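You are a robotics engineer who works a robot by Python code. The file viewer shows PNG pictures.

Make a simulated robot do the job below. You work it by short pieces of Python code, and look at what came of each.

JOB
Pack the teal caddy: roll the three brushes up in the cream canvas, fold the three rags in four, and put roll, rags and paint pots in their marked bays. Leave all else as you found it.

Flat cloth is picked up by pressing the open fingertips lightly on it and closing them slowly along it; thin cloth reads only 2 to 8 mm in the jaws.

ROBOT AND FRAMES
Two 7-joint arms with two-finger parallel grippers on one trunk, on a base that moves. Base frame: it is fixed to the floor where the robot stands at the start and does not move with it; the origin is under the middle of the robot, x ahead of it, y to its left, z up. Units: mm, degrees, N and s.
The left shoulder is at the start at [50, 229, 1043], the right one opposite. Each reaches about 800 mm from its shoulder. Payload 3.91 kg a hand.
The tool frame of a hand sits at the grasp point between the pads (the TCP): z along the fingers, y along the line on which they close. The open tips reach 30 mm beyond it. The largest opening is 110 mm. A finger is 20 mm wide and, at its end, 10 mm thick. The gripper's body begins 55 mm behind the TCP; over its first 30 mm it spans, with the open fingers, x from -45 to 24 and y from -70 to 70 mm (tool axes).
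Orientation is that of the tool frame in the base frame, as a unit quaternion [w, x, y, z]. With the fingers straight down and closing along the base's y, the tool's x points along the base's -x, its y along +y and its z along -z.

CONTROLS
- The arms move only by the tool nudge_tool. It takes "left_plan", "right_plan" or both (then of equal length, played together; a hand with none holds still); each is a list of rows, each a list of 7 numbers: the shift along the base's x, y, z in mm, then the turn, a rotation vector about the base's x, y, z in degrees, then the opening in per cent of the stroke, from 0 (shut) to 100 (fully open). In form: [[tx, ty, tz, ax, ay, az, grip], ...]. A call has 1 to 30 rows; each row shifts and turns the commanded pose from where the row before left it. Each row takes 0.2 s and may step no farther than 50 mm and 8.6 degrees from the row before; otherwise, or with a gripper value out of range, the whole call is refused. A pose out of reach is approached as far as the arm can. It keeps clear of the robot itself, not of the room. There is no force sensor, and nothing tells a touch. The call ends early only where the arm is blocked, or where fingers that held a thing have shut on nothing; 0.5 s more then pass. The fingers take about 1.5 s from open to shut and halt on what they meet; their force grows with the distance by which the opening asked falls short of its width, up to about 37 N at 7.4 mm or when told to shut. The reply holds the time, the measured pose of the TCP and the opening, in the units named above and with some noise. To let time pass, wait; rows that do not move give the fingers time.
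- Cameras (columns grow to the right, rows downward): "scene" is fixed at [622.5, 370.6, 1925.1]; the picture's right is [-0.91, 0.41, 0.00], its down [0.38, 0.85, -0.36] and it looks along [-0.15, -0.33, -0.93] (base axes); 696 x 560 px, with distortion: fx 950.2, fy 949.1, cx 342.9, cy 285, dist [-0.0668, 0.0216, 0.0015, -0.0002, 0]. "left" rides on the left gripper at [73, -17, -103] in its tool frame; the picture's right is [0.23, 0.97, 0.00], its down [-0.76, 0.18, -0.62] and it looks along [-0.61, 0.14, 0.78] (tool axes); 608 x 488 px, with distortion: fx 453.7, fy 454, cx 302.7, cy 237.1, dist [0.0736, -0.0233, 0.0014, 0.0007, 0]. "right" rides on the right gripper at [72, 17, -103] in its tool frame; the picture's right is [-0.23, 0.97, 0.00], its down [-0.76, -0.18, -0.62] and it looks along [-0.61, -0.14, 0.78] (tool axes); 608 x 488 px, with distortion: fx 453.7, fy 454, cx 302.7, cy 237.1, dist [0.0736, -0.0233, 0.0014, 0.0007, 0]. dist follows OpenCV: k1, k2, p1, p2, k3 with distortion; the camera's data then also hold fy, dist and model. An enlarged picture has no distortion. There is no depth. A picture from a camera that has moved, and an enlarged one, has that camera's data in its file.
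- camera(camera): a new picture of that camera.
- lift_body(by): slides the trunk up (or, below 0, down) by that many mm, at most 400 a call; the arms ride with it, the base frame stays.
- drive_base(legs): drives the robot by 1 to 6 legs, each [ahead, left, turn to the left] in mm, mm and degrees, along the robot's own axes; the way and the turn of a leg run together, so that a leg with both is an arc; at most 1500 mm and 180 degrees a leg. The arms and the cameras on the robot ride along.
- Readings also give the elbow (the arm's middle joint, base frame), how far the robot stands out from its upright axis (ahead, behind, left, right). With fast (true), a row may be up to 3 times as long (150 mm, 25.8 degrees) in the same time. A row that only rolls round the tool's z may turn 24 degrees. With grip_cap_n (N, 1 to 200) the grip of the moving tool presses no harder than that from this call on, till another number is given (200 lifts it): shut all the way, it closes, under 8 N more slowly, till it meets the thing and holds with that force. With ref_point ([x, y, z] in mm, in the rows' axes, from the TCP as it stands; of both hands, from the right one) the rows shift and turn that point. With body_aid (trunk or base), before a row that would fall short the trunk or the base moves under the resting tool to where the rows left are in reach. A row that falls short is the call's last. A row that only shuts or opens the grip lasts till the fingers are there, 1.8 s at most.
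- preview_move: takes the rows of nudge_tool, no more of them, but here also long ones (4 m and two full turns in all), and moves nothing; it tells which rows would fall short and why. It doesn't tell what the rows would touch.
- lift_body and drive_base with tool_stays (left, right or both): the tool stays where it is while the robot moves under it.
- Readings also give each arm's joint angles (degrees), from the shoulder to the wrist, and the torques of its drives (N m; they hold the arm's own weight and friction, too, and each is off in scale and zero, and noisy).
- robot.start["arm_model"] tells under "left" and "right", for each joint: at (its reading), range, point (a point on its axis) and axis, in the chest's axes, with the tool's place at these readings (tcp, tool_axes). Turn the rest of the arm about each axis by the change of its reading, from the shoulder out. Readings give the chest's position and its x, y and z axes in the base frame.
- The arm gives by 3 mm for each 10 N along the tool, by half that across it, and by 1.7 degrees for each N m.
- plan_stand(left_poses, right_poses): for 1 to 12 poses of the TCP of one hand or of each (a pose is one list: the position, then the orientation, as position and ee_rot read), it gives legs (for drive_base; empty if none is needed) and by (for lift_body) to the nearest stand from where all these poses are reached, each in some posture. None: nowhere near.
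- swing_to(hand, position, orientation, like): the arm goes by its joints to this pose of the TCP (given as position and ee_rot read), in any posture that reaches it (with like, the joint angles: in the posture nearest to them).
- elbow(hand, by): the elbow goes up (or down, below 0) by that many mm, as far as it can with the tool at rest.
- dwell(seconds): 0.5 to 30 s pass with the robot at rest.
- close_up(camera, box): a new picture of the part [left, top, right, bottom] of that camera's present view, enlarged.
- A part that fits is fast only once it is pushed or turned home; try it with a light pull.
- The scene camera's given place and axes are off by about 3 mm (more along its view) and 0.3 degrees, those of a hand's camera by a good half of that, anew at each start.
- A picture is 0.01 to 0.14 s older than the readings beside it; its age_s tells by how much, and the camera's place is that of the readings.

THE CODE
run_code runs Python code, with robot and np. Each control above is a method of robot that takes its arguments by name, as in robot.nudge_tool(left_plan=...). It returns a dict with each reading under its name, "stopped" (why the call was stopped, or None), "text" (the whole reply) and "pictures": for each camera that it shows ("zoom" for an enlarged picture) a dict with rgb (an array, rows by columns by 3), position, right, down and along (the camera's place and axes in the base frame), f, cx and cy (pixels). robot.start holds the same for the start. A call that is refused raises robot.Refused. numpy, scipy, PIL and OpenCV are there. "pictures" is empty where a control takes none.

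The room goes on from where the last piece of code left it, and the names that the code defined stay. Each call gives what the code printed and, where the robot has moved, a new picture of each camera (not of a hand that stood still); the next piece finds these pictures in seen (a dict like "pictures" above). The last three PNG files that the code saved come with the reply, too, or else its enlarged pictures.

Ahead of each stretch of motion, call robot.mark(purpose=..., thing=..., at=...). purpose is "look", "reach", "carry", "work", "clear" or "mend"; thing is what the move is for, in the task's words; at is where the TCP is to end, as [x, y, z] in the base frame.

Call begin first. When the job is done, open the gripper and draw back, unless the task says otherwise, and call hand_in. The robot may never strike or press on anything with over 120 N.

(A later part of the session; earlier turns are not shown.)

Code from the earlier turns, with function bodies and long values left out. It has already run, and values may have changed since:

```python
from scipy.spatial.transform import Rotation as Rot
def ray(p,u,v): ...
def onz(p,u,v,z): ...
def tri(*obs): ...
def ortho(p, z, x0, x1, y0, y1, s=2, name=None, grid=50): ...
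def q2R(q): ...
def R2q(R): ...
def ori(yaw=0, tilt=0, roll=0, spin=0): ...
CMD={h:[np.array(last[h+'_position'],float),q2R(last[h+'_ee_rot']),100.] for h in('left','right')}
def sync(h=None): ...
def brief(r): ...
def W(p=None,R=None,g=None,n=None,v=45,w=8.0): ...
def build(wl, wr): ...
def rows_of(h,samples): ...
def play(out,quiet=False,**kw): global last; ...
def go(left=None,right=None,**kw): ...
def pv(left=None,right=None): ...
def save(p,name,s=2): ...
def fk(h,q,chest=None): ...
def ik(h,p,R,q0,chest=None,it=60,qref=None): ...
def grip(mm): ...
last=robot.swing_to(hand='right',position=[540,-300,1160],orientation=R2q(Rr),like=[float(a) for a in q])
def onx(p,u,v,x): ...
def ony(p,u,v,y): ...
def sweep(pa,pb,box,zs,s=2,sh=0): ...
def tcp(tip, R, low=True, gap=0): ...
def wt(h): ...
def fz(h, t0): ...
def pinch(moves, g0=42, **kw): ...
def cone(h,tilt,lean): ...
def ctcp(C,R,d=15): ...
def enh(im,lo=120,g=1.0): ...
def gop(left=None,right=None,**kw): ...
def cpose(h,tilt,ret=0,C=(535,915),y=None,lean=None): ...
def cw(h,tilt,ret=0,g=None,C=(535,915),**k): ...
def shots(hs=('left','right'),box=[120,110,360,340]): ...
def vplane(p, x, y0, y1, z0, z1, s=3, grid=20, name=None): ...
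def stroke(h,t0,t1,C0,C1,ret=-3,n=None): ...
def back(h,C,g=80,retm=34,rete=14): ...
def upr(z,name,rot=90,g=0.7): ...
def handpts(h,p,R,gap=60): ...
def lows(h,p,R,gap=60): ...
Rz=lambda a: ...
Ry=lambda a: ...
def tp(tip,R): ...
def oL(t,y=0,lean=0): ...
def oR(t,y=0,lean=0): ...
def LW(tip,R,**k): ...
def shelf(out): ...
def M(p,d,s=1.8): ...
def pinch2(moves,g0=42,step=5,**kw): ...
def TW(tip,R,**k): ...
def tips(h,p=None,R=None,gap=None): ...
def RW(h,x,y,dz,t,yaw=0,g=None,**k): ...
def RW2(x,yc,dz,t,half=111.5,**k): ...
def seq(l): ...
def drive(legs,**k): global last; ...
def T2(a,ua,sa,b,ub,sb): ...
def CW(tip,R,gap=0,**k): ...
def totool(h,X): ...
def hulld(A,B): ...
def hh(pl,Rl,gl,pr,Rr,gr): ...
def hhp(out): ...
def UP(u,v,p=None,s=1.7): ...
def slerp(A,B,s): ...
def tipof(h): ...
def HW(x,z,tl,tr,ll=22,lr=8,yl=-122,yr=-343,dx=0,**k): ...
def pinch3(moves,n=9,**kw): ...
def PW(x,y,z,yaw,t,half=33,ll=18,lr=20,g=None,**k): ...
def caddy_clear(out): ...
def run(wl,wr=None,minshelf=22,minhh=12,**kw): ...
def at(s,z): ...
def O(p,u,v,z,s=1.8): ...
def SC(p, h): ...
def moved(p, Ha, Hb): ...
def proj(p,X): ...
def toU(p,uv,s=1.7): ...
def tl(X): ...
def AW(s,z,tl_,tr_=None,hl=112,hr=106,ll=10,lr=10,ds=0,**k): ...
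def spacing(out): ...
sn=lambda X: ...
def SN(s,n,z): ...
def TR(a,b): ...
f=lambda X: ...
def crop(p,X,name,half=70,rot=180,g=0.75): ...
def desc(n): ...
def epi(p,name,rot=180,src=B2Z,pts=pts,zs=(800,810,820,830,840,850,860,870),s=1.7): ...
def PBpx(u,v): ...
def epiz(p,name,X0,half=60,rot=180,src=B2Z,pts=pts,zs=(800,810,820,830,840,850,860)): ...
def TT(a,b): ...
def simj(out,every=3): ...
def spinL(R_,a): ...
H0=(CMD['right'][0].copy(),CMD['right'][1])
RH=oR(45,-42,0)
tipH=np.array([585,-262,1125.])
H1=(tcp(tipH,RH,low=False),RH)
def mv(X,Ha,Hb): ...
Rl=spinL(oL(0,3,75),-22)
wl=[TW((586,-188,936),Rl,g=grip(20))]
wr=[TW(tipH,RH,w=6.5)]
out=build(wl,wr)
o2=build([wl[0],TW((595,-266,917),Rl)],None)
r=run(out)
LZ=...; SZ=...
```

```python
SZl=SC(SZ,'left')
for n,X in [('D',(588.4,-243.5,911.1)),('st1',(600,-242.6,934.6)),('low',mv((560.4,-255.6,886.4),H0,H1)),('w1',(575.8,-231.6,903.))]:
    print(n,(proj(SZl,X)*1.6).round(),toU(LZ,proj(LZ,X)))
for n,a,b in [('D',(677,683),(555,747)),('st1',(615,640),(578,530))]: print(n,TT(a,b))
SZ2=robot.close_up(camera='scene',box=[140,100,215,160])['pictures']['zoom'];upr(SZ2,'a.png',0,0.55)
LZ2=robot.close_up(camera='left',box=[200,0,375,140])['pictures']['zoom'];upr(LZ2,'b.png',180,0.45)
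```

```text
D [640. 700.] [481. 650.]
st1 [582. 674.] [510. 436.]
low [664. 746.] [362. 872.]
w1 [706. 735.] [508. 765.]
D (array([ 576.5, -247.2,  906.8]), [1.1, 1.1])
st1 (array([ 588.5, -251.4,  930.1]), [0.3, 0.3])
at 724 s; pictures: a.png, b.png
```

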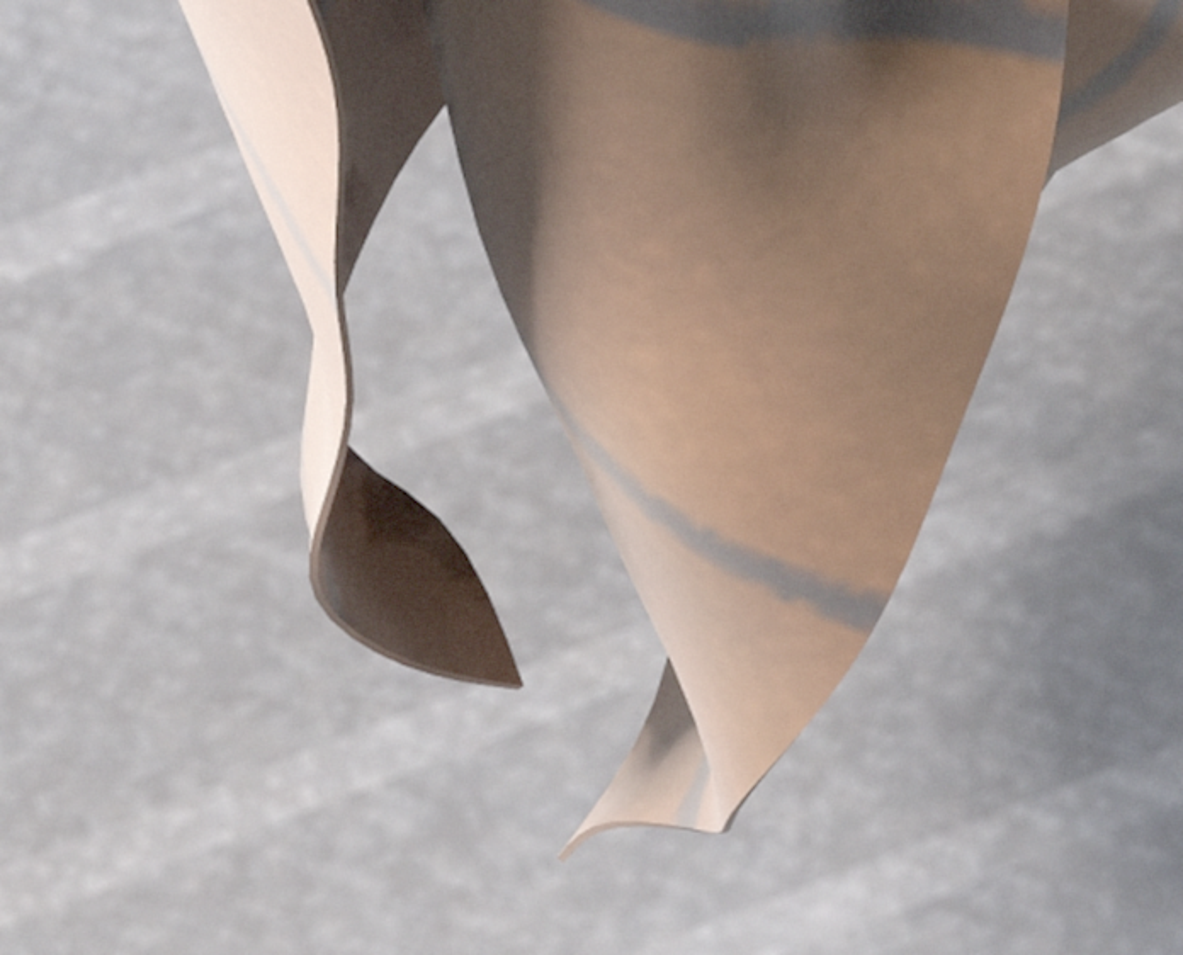

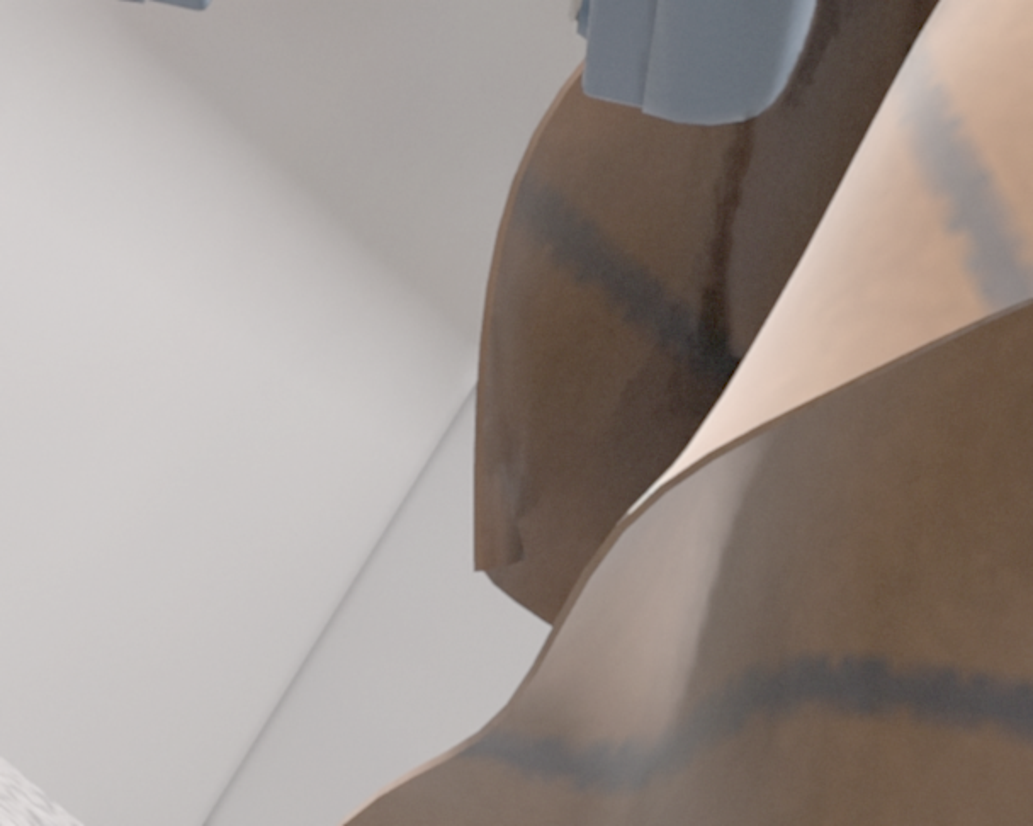

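```python
SZ2l=SC(SZ2,'left')
def TT2(a,b): return tri((SZ2l,a[0]/1.7,a[1]/1.7),(LZ2,*UP(*b,LZ2)))
print('D',TT2((522,686),(476,571)));print('st1',TT2((313,585),(516,183)));print('w1',TT2((700,828),(472,742)))
for uv in [(490,590),(445,525),(380,472)]:
    print(uv,[(onz(SZ2l,uv[0]/1.7,uv[1]/1.7,z).round(1).tolist(),toU(LZ2,proj(LZ2,onz(SZ2l,uv[0]/1.7,uv[1]/1.7,z))).tolist()) for z in (900,905,910,915)])
for uv in [(590,470),(545,390),(480,240)]:
    print(uv,[(onz(SZ2l,uv[0]/1.7,uv[1]/1.7,z).round(1).tolist(),toU(LZ2,proj(LZ2,onz(SZ2l,uv[0]/1.7,uv[1]/1.7,z))).tolist()) for z in (900,915,930,945)])
print(tipof('left'))
```

```text
D (array([ 576.2, -247.6,  906.8]), [0.3, 0.3])
st1 (array([ 588.8, -248.1,  930.7]), [0.4, 0.4])
w1 (array([ 567.9, -234.8,  898.7]), [0.1, 0.1])
(490, 590) [([575.6, -260.8, 900.0], [460.0, 676.0]), ([575.8, -257.7, 905.0], [488.0, 609.0]), ([576.0, -254.7, 910.0], [516.0, 541.0]), ([576.2, -251.6, 915.0], [544.0, 472.0])]
(445, 525) [([576.8, -267.7, 900.0], [464.0, 671.0]), ([577.0, -264.6, 905.0], [491.0, 607.0]), ([577.2, -261.5, 910.0], [518.0, 541.0]), ([577.4, -258.5, 915.0], [545.0, 475.0])]
(380, 472) [([579.8, -274.3, 900.0], [447.0, 653.0]), ([580.0, -271.2, 905.0], [473.0, 590.0]), ([580.2, -268.1, 910.0], [499.0, 527.0]), ([580.4, -265.0, 915.0], [526.0, 463.0])]
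(590, 470) [([564.6, -267.7, 900.0], [598.0, 772.0]), ([565.4, -258.5, 915.0], [682.0, 570.0]), ([566.2, -249.2, 930.0], [768.0, 362.0]), ([567.0, -240.0, 945.0], [857.0, 147.0])]
(545, 390) [([565.3, -276.0, 900.0], [605.0, 769.0]), ([566.1, -266.6, 915.0], [685.0, 575.0]), ([566.9, -257.3, 930.0], [768.0, 374.0]), ([567.7, -247.9, 945.0], [854.0, 167.0])]
(480, 240) [([565.3, -291.0, 900.0], [630.0, 776.0]), ([566.1, -281.4, 915.0], [706.0, 593.0]), ([566.9, -271.8, 930.0], [784.0, 404.0]), ([567.7, -262.2, 945.0], [865.0, 209.0])]
[ 586. -188.  936.]
at 724 s; pictures: none, as the robot has not moved
```

```python
Rl=spinL(oL(0,2,77),-27)
wl=[TW((583,-228,921),Rl,g=grip(16),v=22),TW((584.5,-270,911),Rl,v=14)]
robot.mark(purpose='reach',thing='brown rag corner',at=tcp((584.5,-270,911),Rl,low=False).round().tolist())
r=run(wl)
if r is not None:
    SZ=robot.close_up(camera='scene',box=[125,85,225,165])['pictures']['zoom'];upr(SZ,'a.png',0,0.6)
    LZ=robot.close_up(camera='left',box=[190,70,410,246])['pictures']['zoom'];upr(LZ,'b.png',180,0.5)
```

```text
6 rows; every row is in reach
t 725.5 stopped None
 left [583.9, -240.7, 918.6] (cmd [583.5, -240.8, 917.7], ang err 0.4) gap 16.0 J [70, 44, -79, 104, 140, -32, -42] elbow [403.1, 190.0, 965.0]
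 right [567.6, -249.8, 1146.9] (cmd [569.2, -247.8, 1146.2], ang err 0.4) gap 2.0 J [144, -2, -108, 82, 105, -103, 21] elbow [365.0, -442.1, 1289.9]
 base [128.3, -237.9, 0.1] chest [129.5, -240.7, 1042.1]
at 726 s; pictures: scene, left, a.png, b.png
```

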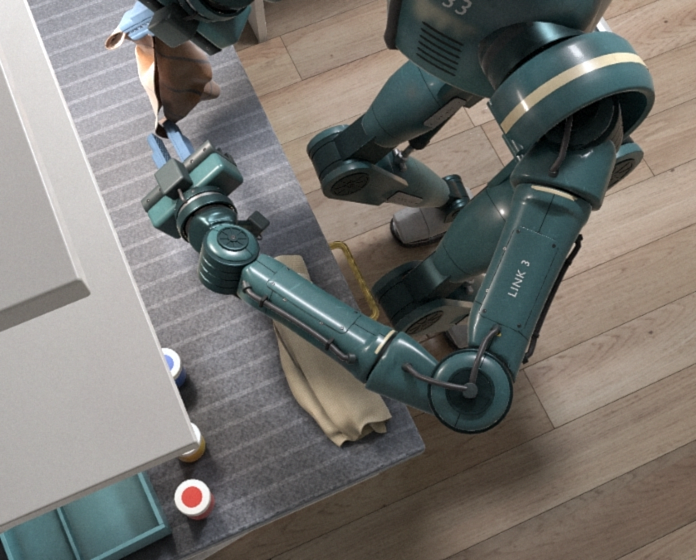

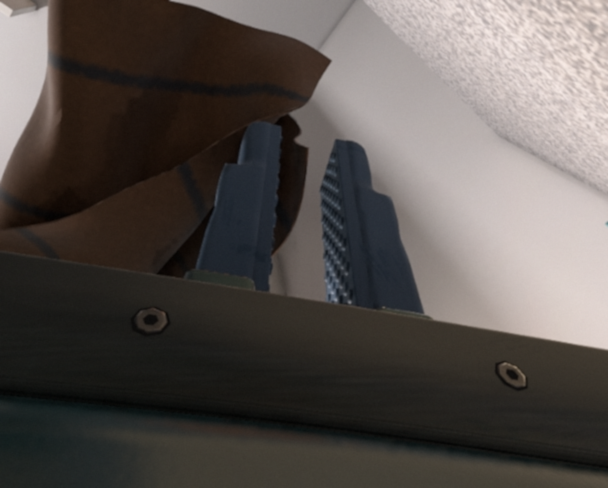

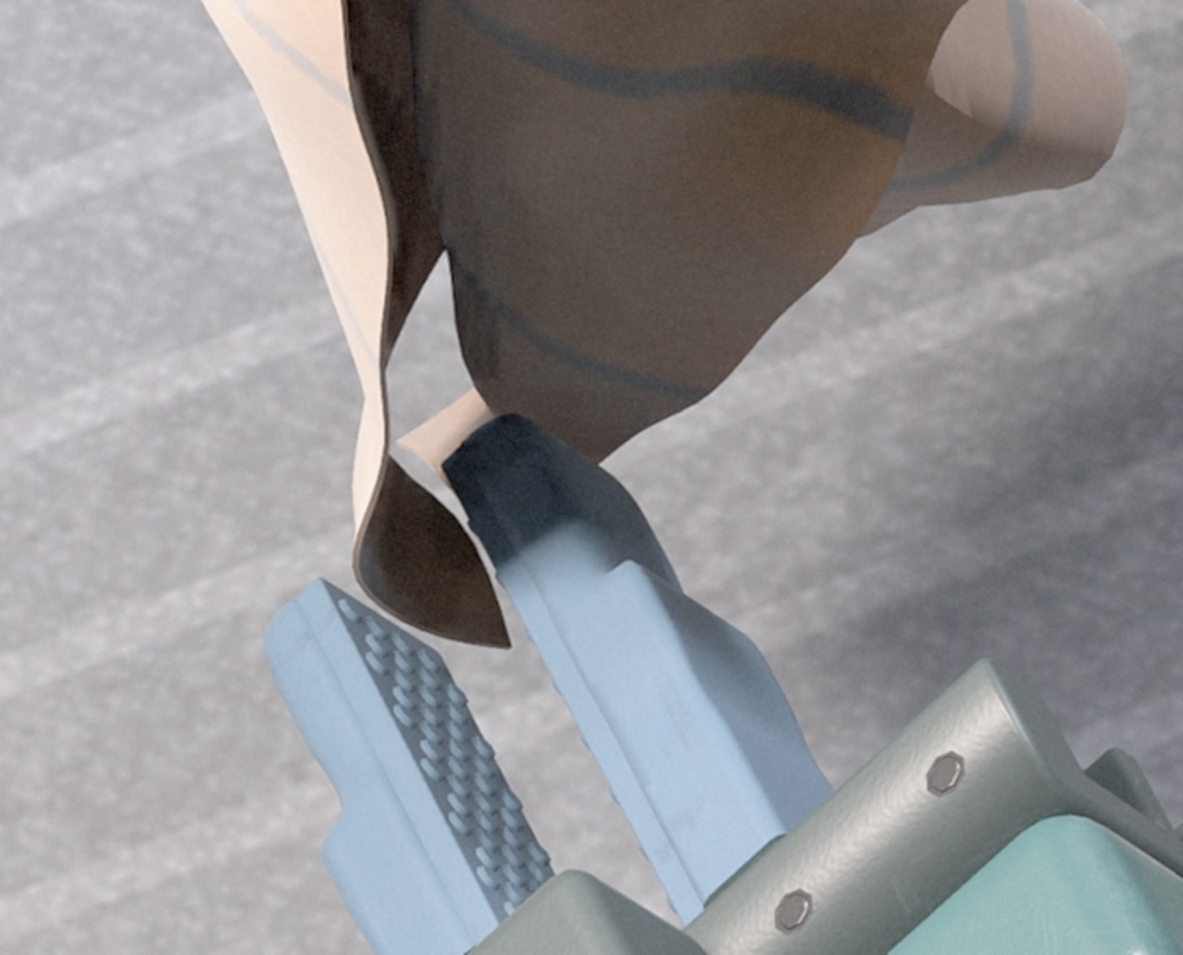

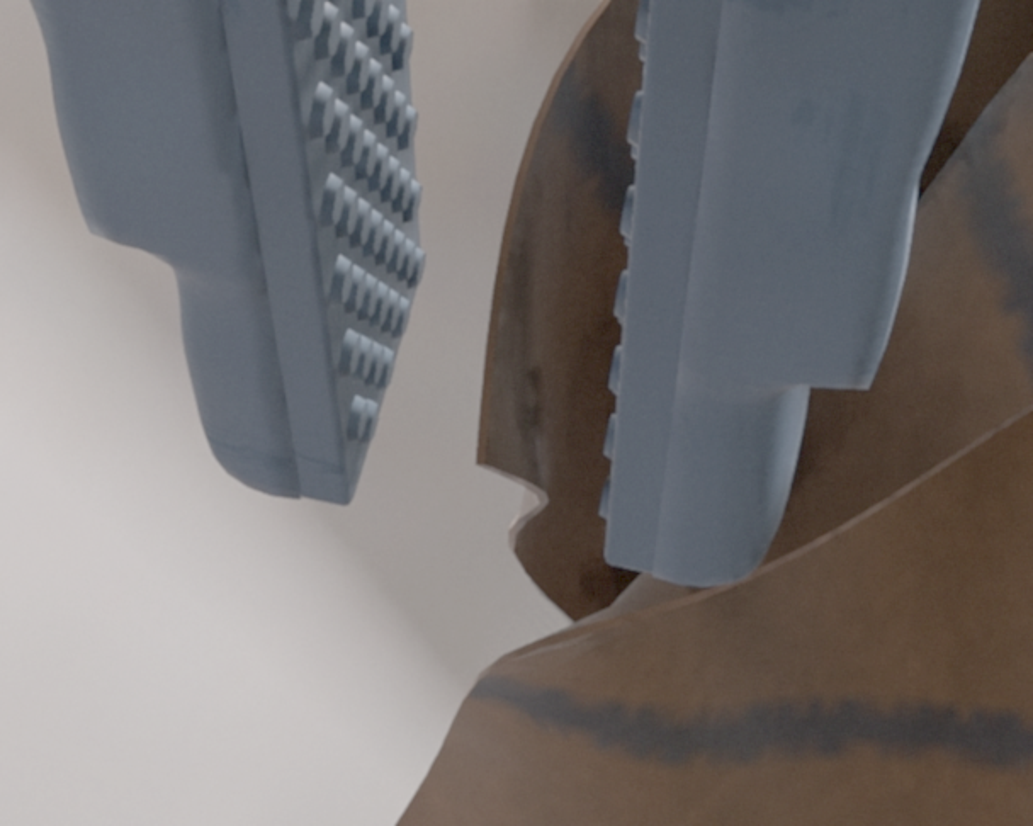

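```python
SZl=SC(SZ,'left')
def TT3(a,b): return tri((SZl,a[0]/1.7,a[1]/1.7),(LZ,*UP(*b,LZ)))
pl=np.array(last['left_position']);Rm=q2R(last['left_ee_rot'])
for n,a,b in [('D',(509,647),(478,462)),('st1',(357,560),(560,70)),('hem',(465,520),(545,497)),('tipin',(443,465),(606,562))]:
    X,e=TT3(a,b);print(n,X,e,Rm.inv().apply(X-pl).round(1))
# check with the finger's own corners
for n,t in [('in top',(-10,-8,30)),('in bot',(10,-8,30)),('out top',(-10,8,30)),('out bot',(10,8,30))]:
    X=pl+Rm.apply(t);print(n,(proj(SZl,X)*1.7).round(),toU(LZ,proj(LZ,X)))
```

```text
D [ 579.2 -257.   905. ] [1.2, 1.2] [11.1 -0.3 18.7]
st1 [ 591.7 -257.3  930.1] [0.4, 0.4] [-16.6  -0.4  13.9]
hem [ 578.6 -271.1  908. ] [0.9, 0.9] [ 6.2 -4.1 31.8]
tipin [ 576.6 -279.   907.9] [2.8, 2.8] [ 5.8 -6.9 39.4]
in top [403. 434.] [635. 292.]
in bot [527. 517.] [579. 542.]
out top [294. 534.] [421. 250.]
out bot [419. 615.] [348. 493.]
at 726 s; pictures: none, as the robot has not moved
```

```python
robot.mark(purpose='reach',thing='brown rag corner',at=tcp((589,-288,910),Rl,low=False).round().tolist())
r=run([TW((589,-288.5,909.5),Rl,g=grip(15),v=10)])
if r is not None:
    SZ=robot.close_up(camera='scene',box=[120,75,220,155])['pictures']['zoom'];upr(SZ,'a.png',0,0.6)
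    LZ=robot.close_up(camera='left',box=[190,70,410,246])['pictures']['zoom'];upr(LZ,'b.png',180,0.5)
```

```text
2 rows; every row is in reach
t 727.0 stopped None
 left [588.2, -259.4, 917.1] (cmd [588.0, -259.3, 916.2], ang err 0.2) gap 16.0 J [71, 41, -80, 102, 139, -31, -40] elbow [414.0, 176.0, 964.1]
 right [567.6, -249.9, 1146.9] (cmd [569.2, -247.8, 1146.2], ang err 0.4) gap 2.0 J [144, -2, -108, 82, 105, -103, 21] elbow [365.0, -442.1, 1289.9]
 base [128.3, -237.9, 0.1] chest [129.5, -240.8, 1042.1]
at 727 s; pictures: scene, left, a.png, b.png
```

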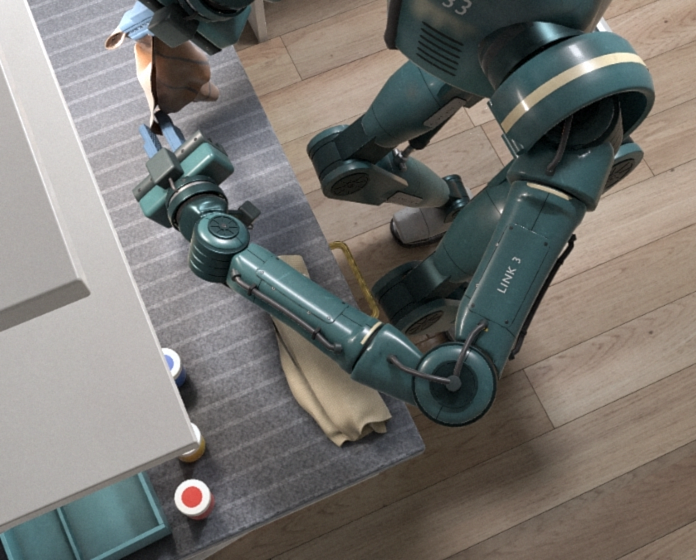

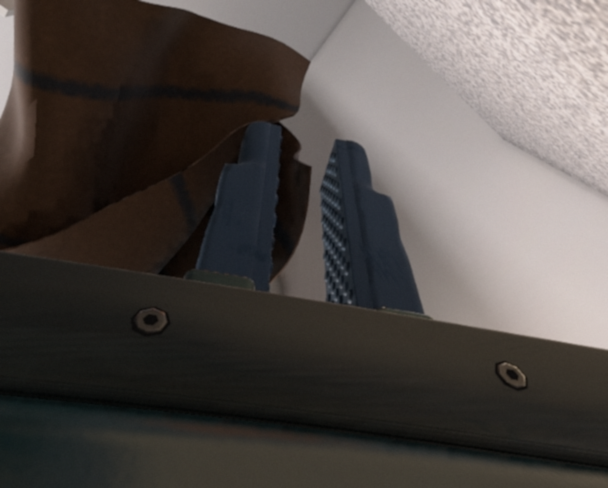

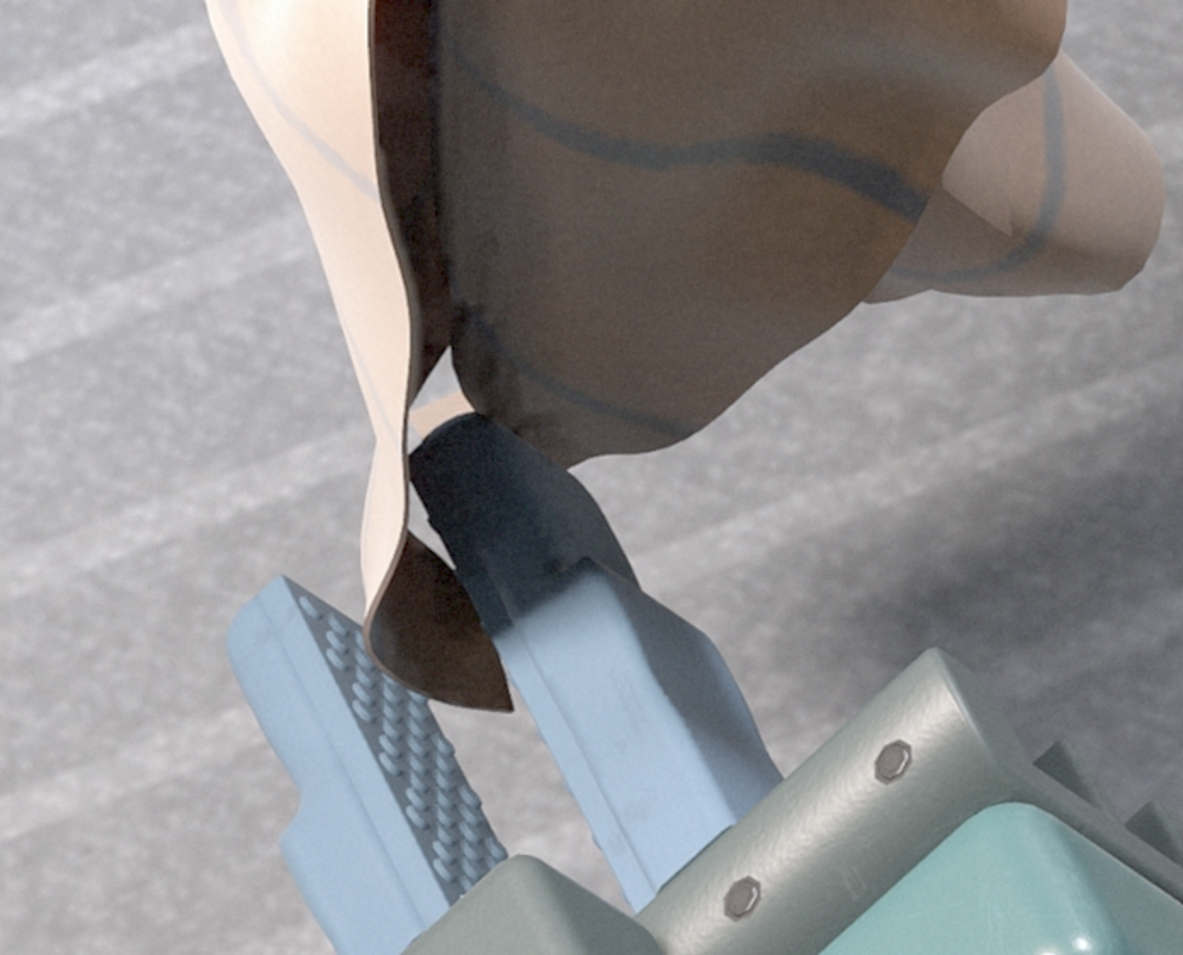

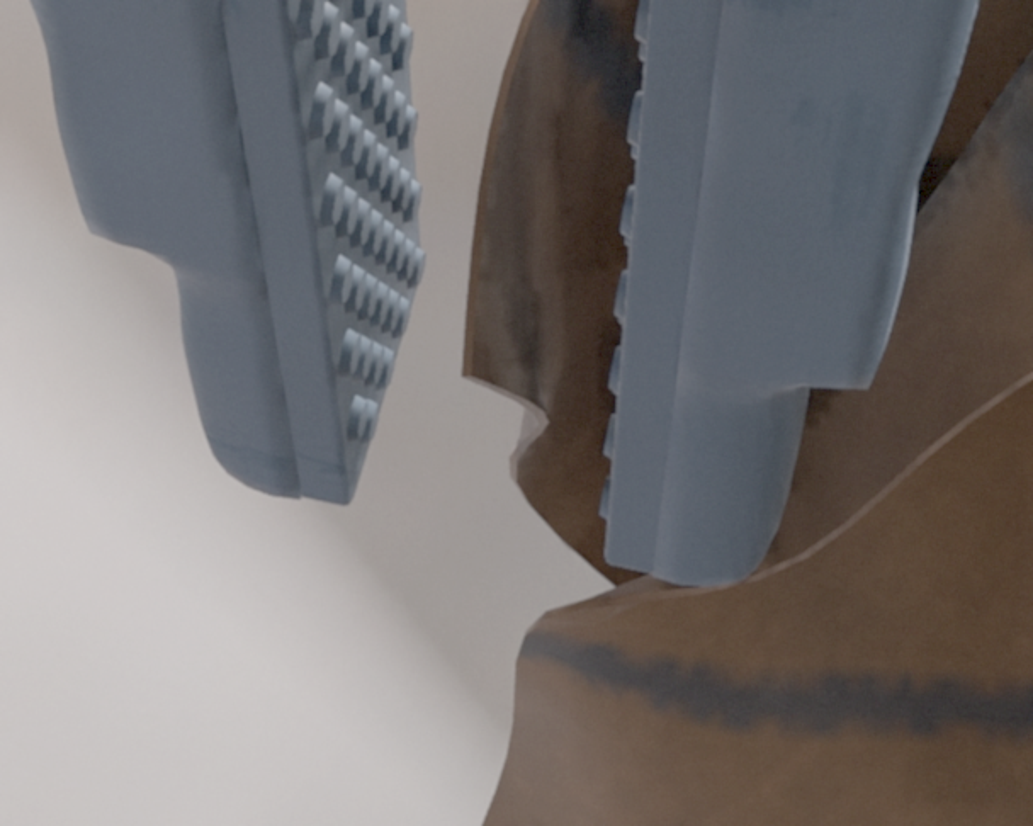

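```python
SZl=SC(SZ,'left');SZl['position']=list(np.array(SZl['position'])+[0,-4,0])
pl=np.array(last['left_position']);Rm=q2R(last['left_ee_rot'])
for n,a,b in [('D',(513,711),(465,375)),('hem',(455,570),(547,420))]:
    X,e=TT3(a,b);print(n,X,e,Rm.inv().apply(X-pl).round(1))
play({'left':[(CMD['left'][0],CMD['left'][1],0)]})
LZ=robot.close_up(camera='left',box=[190,70,410,246])['pictures']['zoom'];upr(LZ,'b.png',180,0.5)
```

```text
D [ 583.7 -268.1  906.1] [0.3, 0.3] [10.  -0.3 10.8]
hem [ 583.6 -284.2  909.8] [0.3, 0.3] [ 3.9 -4.2 25.6]
t 728.0 stopped None
 left [588.5, -259.1, 916.7] (cmd [588.0, -259.3, 916.2], ang err 0.3) gap 1.7 J [71, 41, -80, 102, 139, -31, -40] elbow [414.1, 175.8, 962.9]
 right [567.6, -250.0, 1146.9] (cmd [569.2, -247.8, 1146.2], ang err 0.4) gap 2.0 J [144, -2, -108, 82, 105, -103, 21] elbow [365.0, -442.1, 1289.9]
 base [128.3, -237.9, 0.1] chest [129.5, -240.8, 1042.1]
at 728 s; pictures: scene, left, b.png
```

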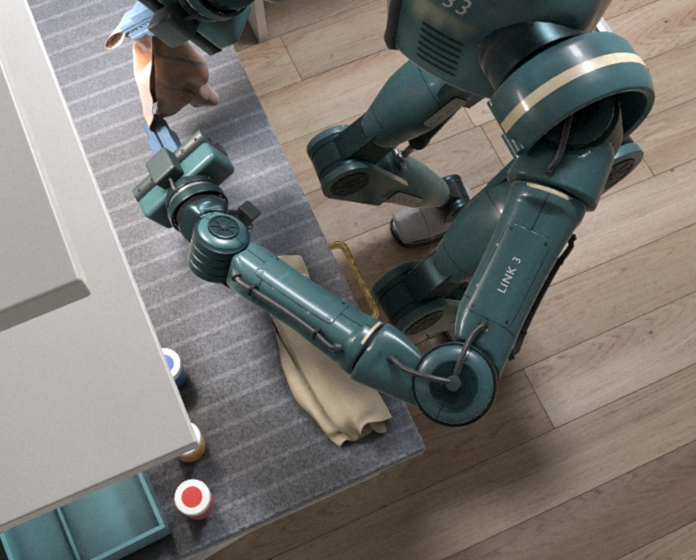

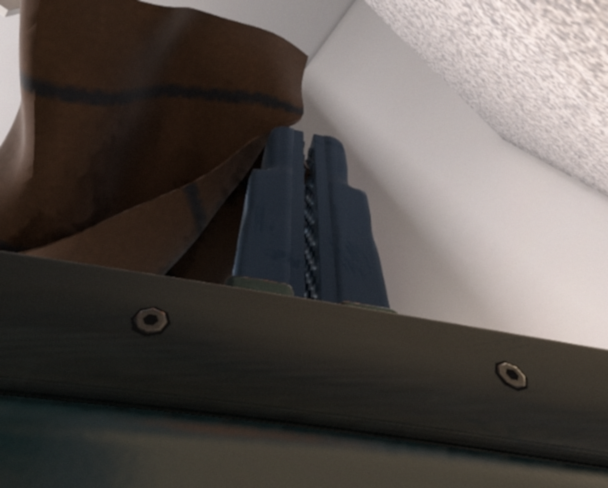

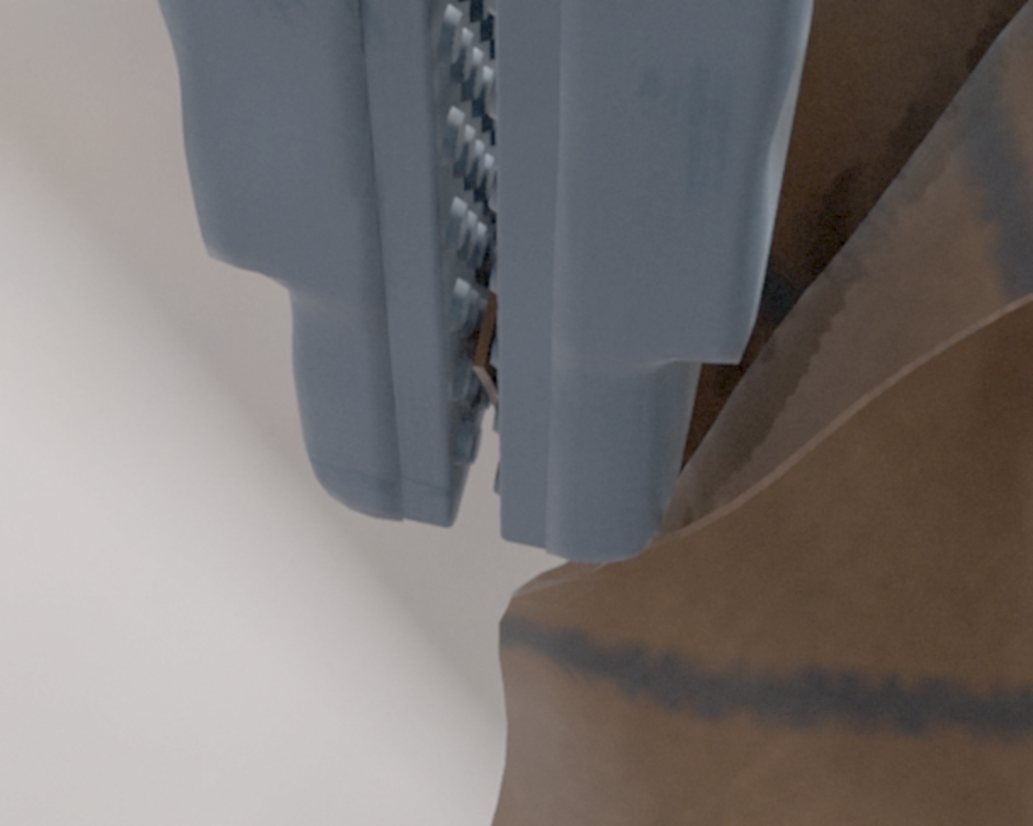

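```python
wl=[TW((565,-215,955),spinL(oL(8,-3,60),-14),v=36),TW((560,-165,1045),oL(28,-25,28),v=36),TW((570,-190,1112),oL(42,-50,2),v=36),TW((575,-215,1128),oL(45,-62,-8),v=30),TW((575,-221,1128),oL(45,-65,-8),n=3),W(n=1)]
wr=[TW((592,-325,1112),oR(42,-20,8)),TW((585,-362,1055),oR(28,-5,30)),TW((560,-345,985),oR(10,3,54)),TW((548,-330,955),oR(3,5,64)),TW((540,-335,945),oR(0,5,67),g=grip(26)),TW((530,-375,948),oR(0,5,68),v=20)]
out=build(wl,wr);simj(out,4);hhp(out);shelf(out);spacing(out);pv(out)
```

```text
left 3 [88, 52, -83, 110, 128, -45, -40] 0.0 elbow [ 386.  220. 1037.]
left 7 [100, 51, -81, 110, 121, -61, -48] 0.0 elbow [ 386.  217. 1082.]
left 11 [110, 49, -78, 110, 114, -71, -59] 0.0 elbow [ 385.  208. 1121.]
left 15 [117, 43, -76, 109, 106, -73, -67] 0.0 elbow [ 391.  187. 1153.]
left 19 [117, 39, -75, 107, 103, -70, -74] 0.0 elbow [ 402.  170. 1160.]
left 23 [116, 39, -75, 107, 104, -70, -75] 0.0 elbow [ 404.  169. 1159.]
right 3 [140, 27, -101, 108, 94, -87, 5] 0.0 elbow [ 364. -593. 1260.]
right 7 [132, 45, -97, 116, 97, -73, -10] 0.0 elbow [ 355. -674. 1198.]
right 11 [120, 58, -94, 116, 111, -61, -33] 0.0 elbow [ 337. -722. 1132.]
right 15 [101, 63, -91, 111, 135, -55, -59] 0.0 elbow [ 337. -736. 1074.]
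right 19 [89, 63, -89, 110, 149, -52, -71] 0.1 elbow [ 337. -737. 1039.]
right 23 [86, 70, -87, 110, 152, -58, -76] 0.3 elbow [ 304. -754. 1034.]
hand-hand (132, 'body', 'body', 1)
left shelf clearance 57
right shelf clearance 69
[201, 191, 189, 194, 185, 179, 176, 177, 181, 189, 199, 190, 186, 186, 191, 201, 203, 209, 212, 215, 218, 225, 233, 241]
24 rows; every row is in reach
at 729 s; pictures: scene
```

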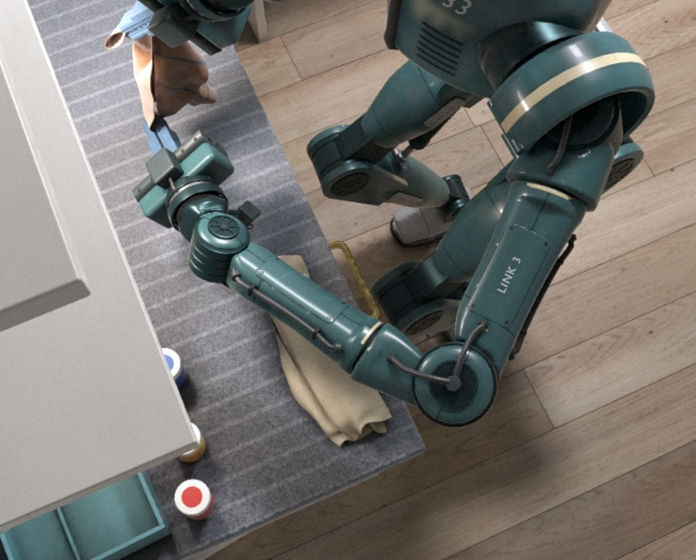

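```python
robot.mark(purpose='work',thing='brown rag',at=out['left'][-1][0].round().tolist())
r=run(out)
if r is not None:
    robot.dwell(seconds=0.8)
    SZ=robot.close_up(camera='scene',box=[55,0,265,170])['pictures']['zoom'];upr(SZ,'a.png',0,0.6)
    RZ=robot.close_up(camera='right',box=[130,0,490,290])['pictures']['zoom'];upr(RZ,'b.png',180,0.6)
```

```text
24 rows; every row is in reach
t 733.8 stopped None
 left [562.9, -203.1, 1149.9] (cmd [562.3, -203.7, 1149.0], ang err 0.1) gap 1.7 J [117, 39, -76, 107, 104, -70, -76] elbow [402.0, 169.1, 1161.1]
 right [530.2, -405.2, 960.1] (cmd [532.4, -402.7, 959.2], ang err 0.2) gap 26.5 J [86, 71, -88, 110, 153, -58, -76] elbow [301.1, -756.0, 1035.0]
 base [128.3, -237.9, 0.1] chest [129.6, -240.7, 1041.8]
at 735 s; pictures: scene, right, left, a.png, b.png
```

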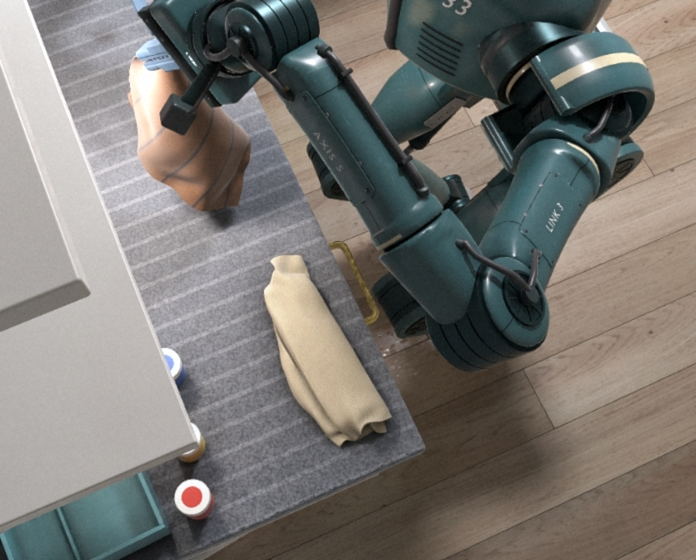

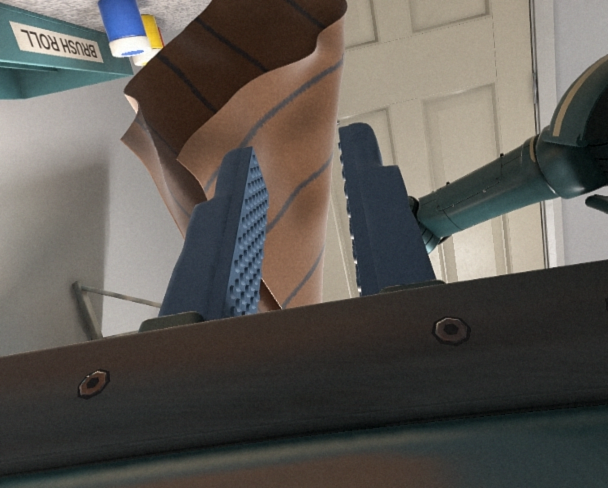

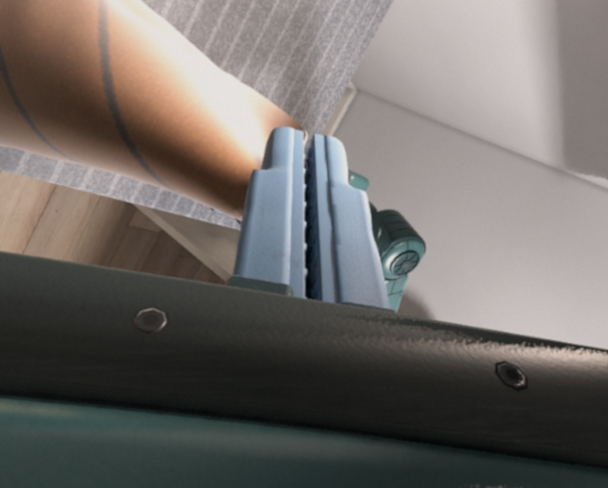

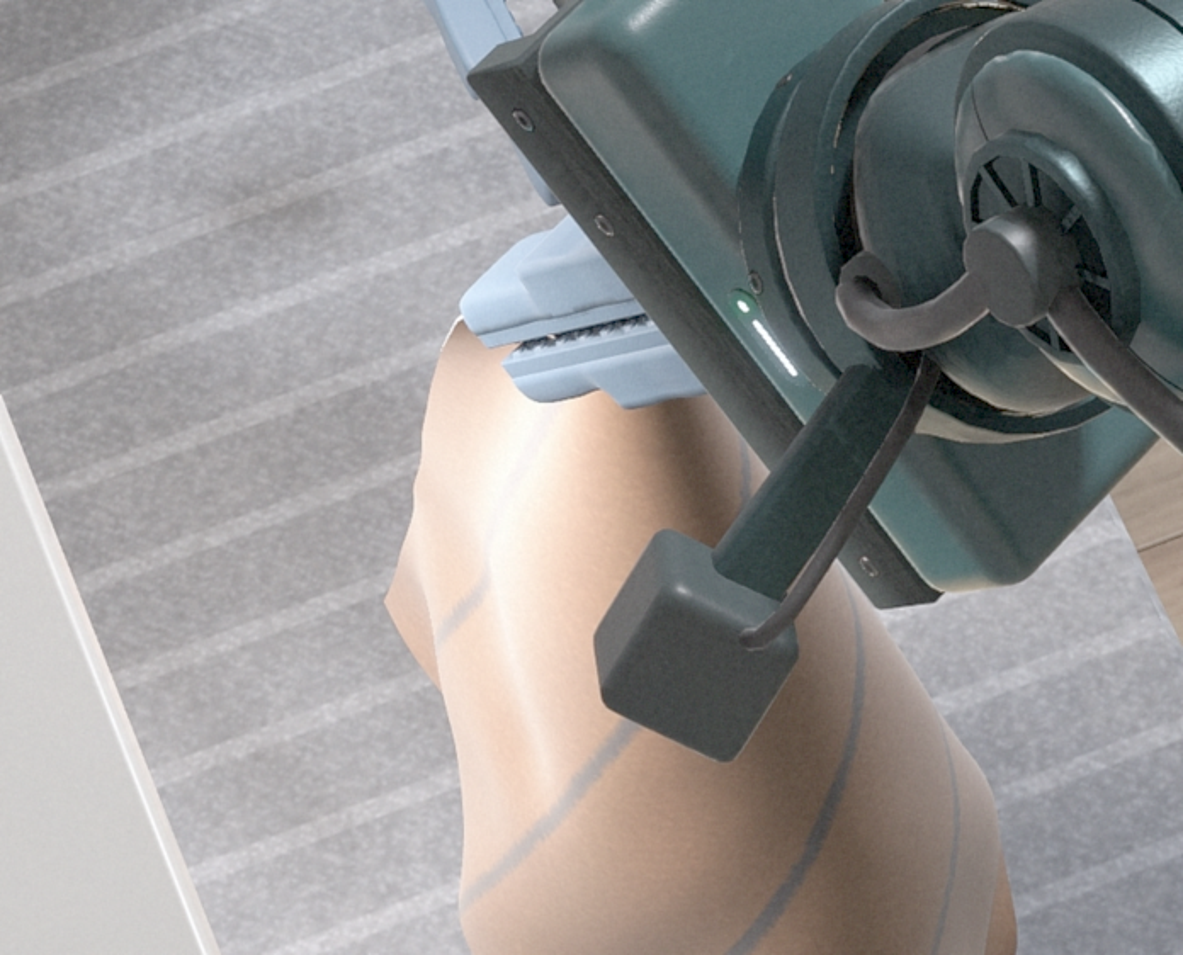

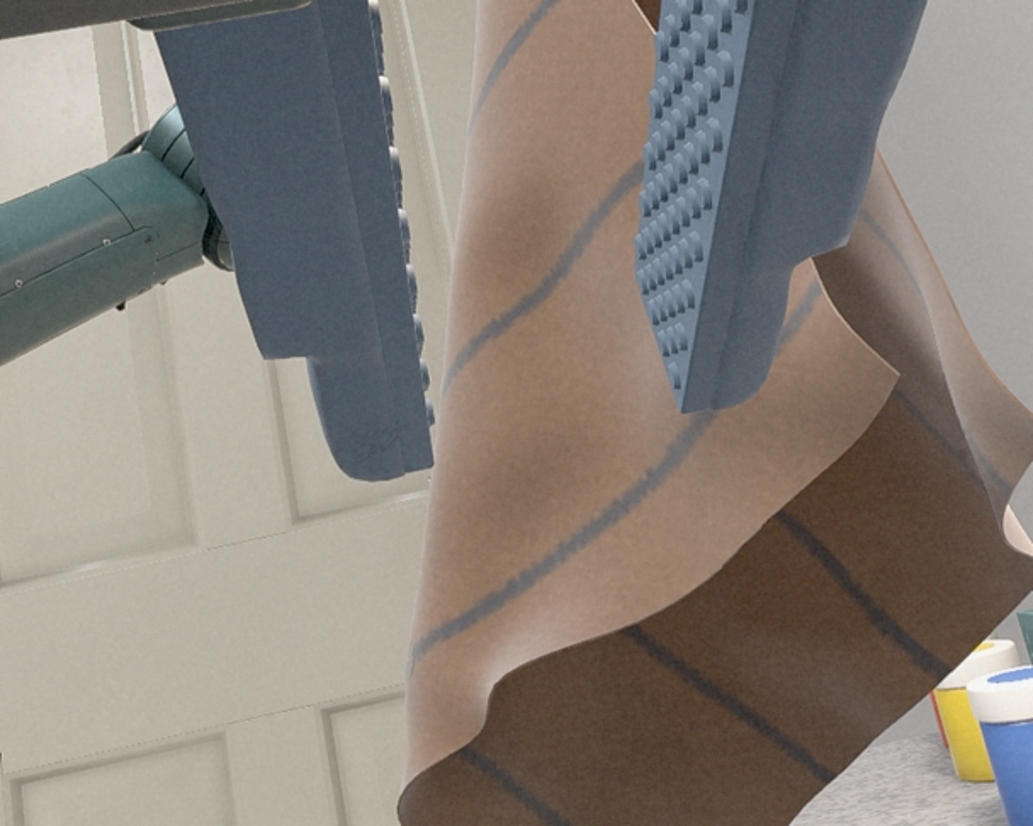

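```python
RZ=robot.close_up(camera='right',box=[90,0,490,320])['pictures']['zoom'];upr(RZ,'b.png',180,0.6)
RA=robot.camera(camera='right')['pictures']['right']
SZ=robot.close_up(camera='scene',box=[90,40,300,225])['pictures']['zoom'];upr(SZ,'a.png',0,0.6)
print(RZ['position'],RZ['along'],RZ['f'])
HL0=(CMD['left'][0].copy(),CMD['left'][1])
```

```text
[ 523.4 -528.5  932.2] [0.0558 0.961  0.2708] 698.6
at 738 s; pictures: b.png, a.png
```

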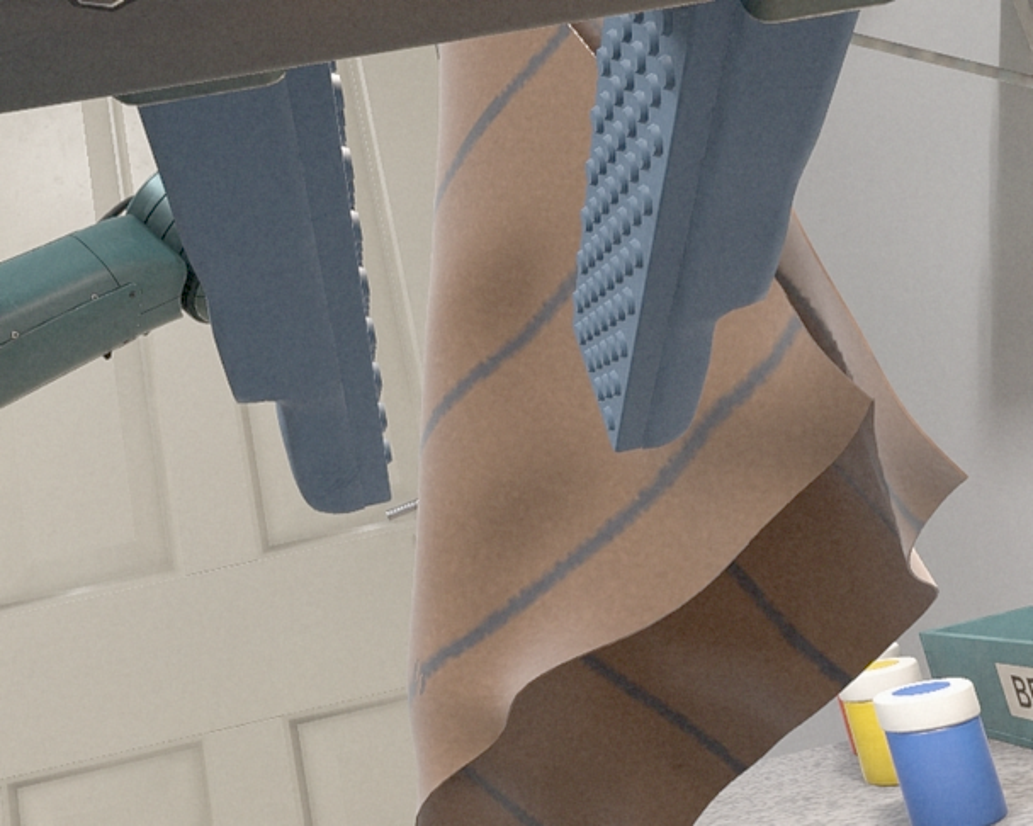

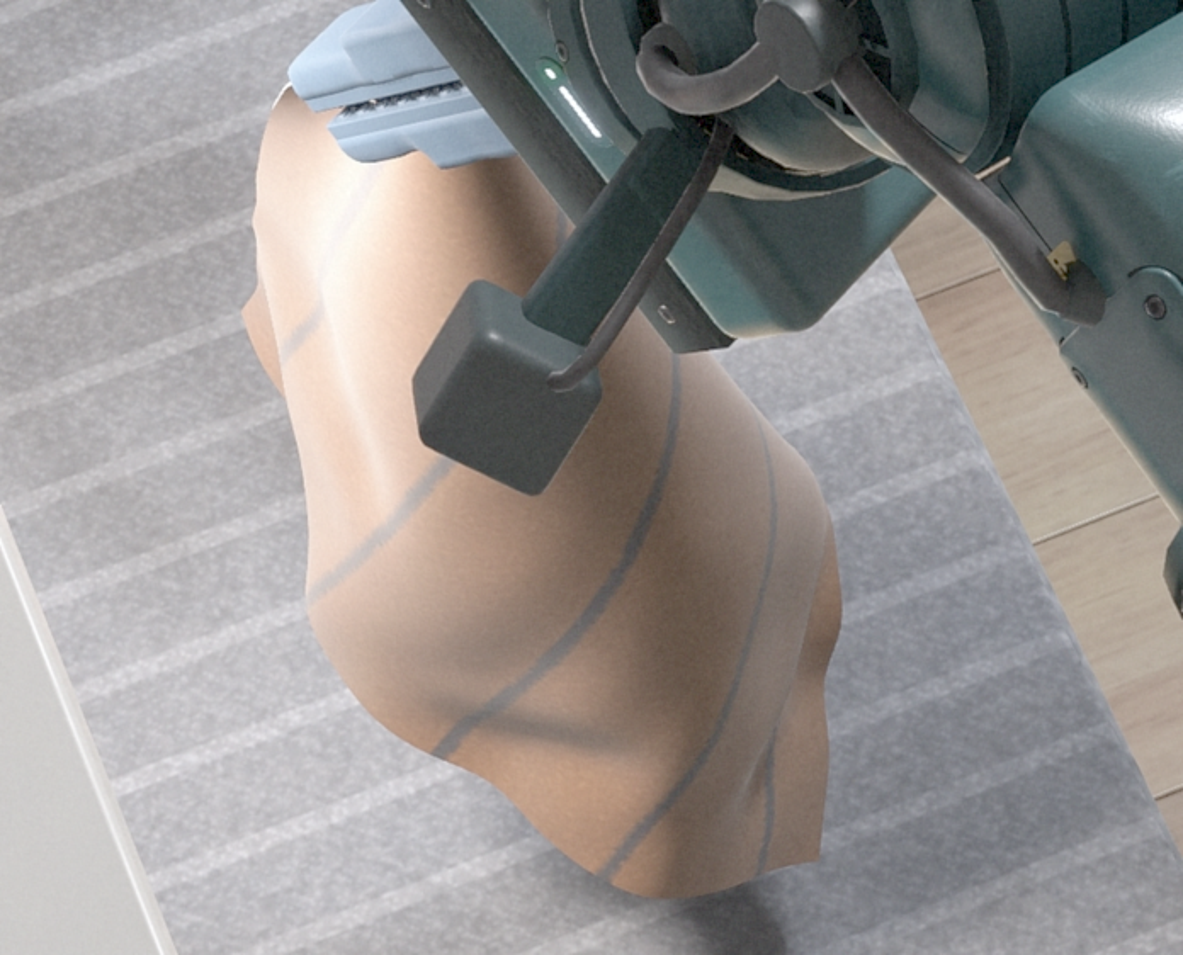

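```python
SZr=SC(SZ,'right')
def T3r(a,b): return tri((SZr,a[0]/1.7,a[1]/1.7),(RZ,*UP(*b,RZ)))
print('c',T3r((243,312),(874,401)));print('E',T3r((243,312),(968,476)));print('E2',T3r((305,608),(968,476)),T3r((305,608),(937,590)))
for y in(-300,-280,-260,-240):
    Xs=[ony(RZ,*UP(*uv,RZ),y) for uv in[(874,401),(798,318),(568,25),(735,560),(585,657)]]
    print(y,[x.round().tolist() for x in Xs],np.linalg.norm(Xs[0]-Xs[1]).round(1),np.linalg.norm(Xs[2]-Xs[1]).round(1),np.linalg.norm(Xs[0]-tipof('left')).round(),(proj(SZr,Xs[0])*1.7).round())
```

```text
c (array([ 606.9, -302.2,  945.6]), [5.4, 5.4])
E (array([ 610.3, -316. ,  928. ]), [1.5, 1.5])
E2 (array([ 631.4, -240.9,  924.6]), [7.2, 7.2]) (array([ 623. , -248.8,  904.1]), [2.0, 2.0])
-300 [[602.0, -300.0, 944.0], [592.0, -300.0, 963.0], [563.0, -300.0, 1033.0], [568.0, -300.0, 922.0], [537.0, -300.0, 911.0]] 20.9 76.2 202.0 [290. 316.]
-280 [[609.0, -280.0, 946.0], [598.0, -280.0, 966.0], [566.0, -280.0, 1042.0], [572.0, -280.0, 921.0], [539.0, -280.0, 909.0]] 22.8 82.8 195.0 [290. 392.]
-260 [[616.0, -260.0, 947.0], [604.0, -260.0, 968.0], [570.0, -260.0, 1051.0], [576.0, -260.0, 920.0], [540.0, -260.0, 908.0]] 24.6 89.5 190.0 [290. 469.]
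-240 [[623.0, -240.0, 948.0], [610.0, -240.0, 971.0], [573.0, -240.0, 1060.0], [580.0, -240.0, 919.0], [541.0, -240.0, 906.0]] 26.4 96.1 187.0 [289. 547.]
at 738 s; pictures: none, as the robot has not moved
```

```python
wl=[TW((570,-222,1128),oL(42,-95,-34),w=6)]
out=build(wl,None);simj(out,3);shelf(out)
robot.mark(purpose='work',thing='brown rag',at=out['left'][-1][0].round().tolist())
r=run(out)
if r is not None:
    robot.dwell(seconds=1.0)
    RZ=robot.close_up(camera='right',box=[90,0,490,320])['pictures']['zoom'];upr(RZ,'b.png',180,0.6)
    SZ=robot.close_up(camera='scene',box=[90,40,300,225])['pictures']['zoom'];upr(SZ,'a.png',0,0.6)
```

```text
left 2 [116, 41, -75, 113, 98, -66, -86] 0.3 elbow [ 397.  179. 1155.]
left 3 [116, 42, -75, 114, 96, -65, -90] 0.3 elbow [ 395.  182. 1153.]
left shelf clearance 60
4 rows; every row is in reach
t 739.4 stopped None
 left [555.3, -204.0, 1147.0] (cmd [554.7, -204.0, 1146.5], ang err 0.2) gap 1.7 J [115, 42, -74, 114, 96, -65, -90] elbow [397.1, 181.9, 1150.0]
 right [530.3, -405.1, 960.0] (cmd [532.4, -402.7, 959.2], ang err 0.2) gap 26.5 J [86, 71, -88, 110, 153, -58, -76] elbow [301.2, -755.2, 1034.9]
 base [128.3, -237.9, 0.1] chest [129.6, -240.7, 1041.8]
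at 741 s; pictures: scene, left, b.png, a.png
```

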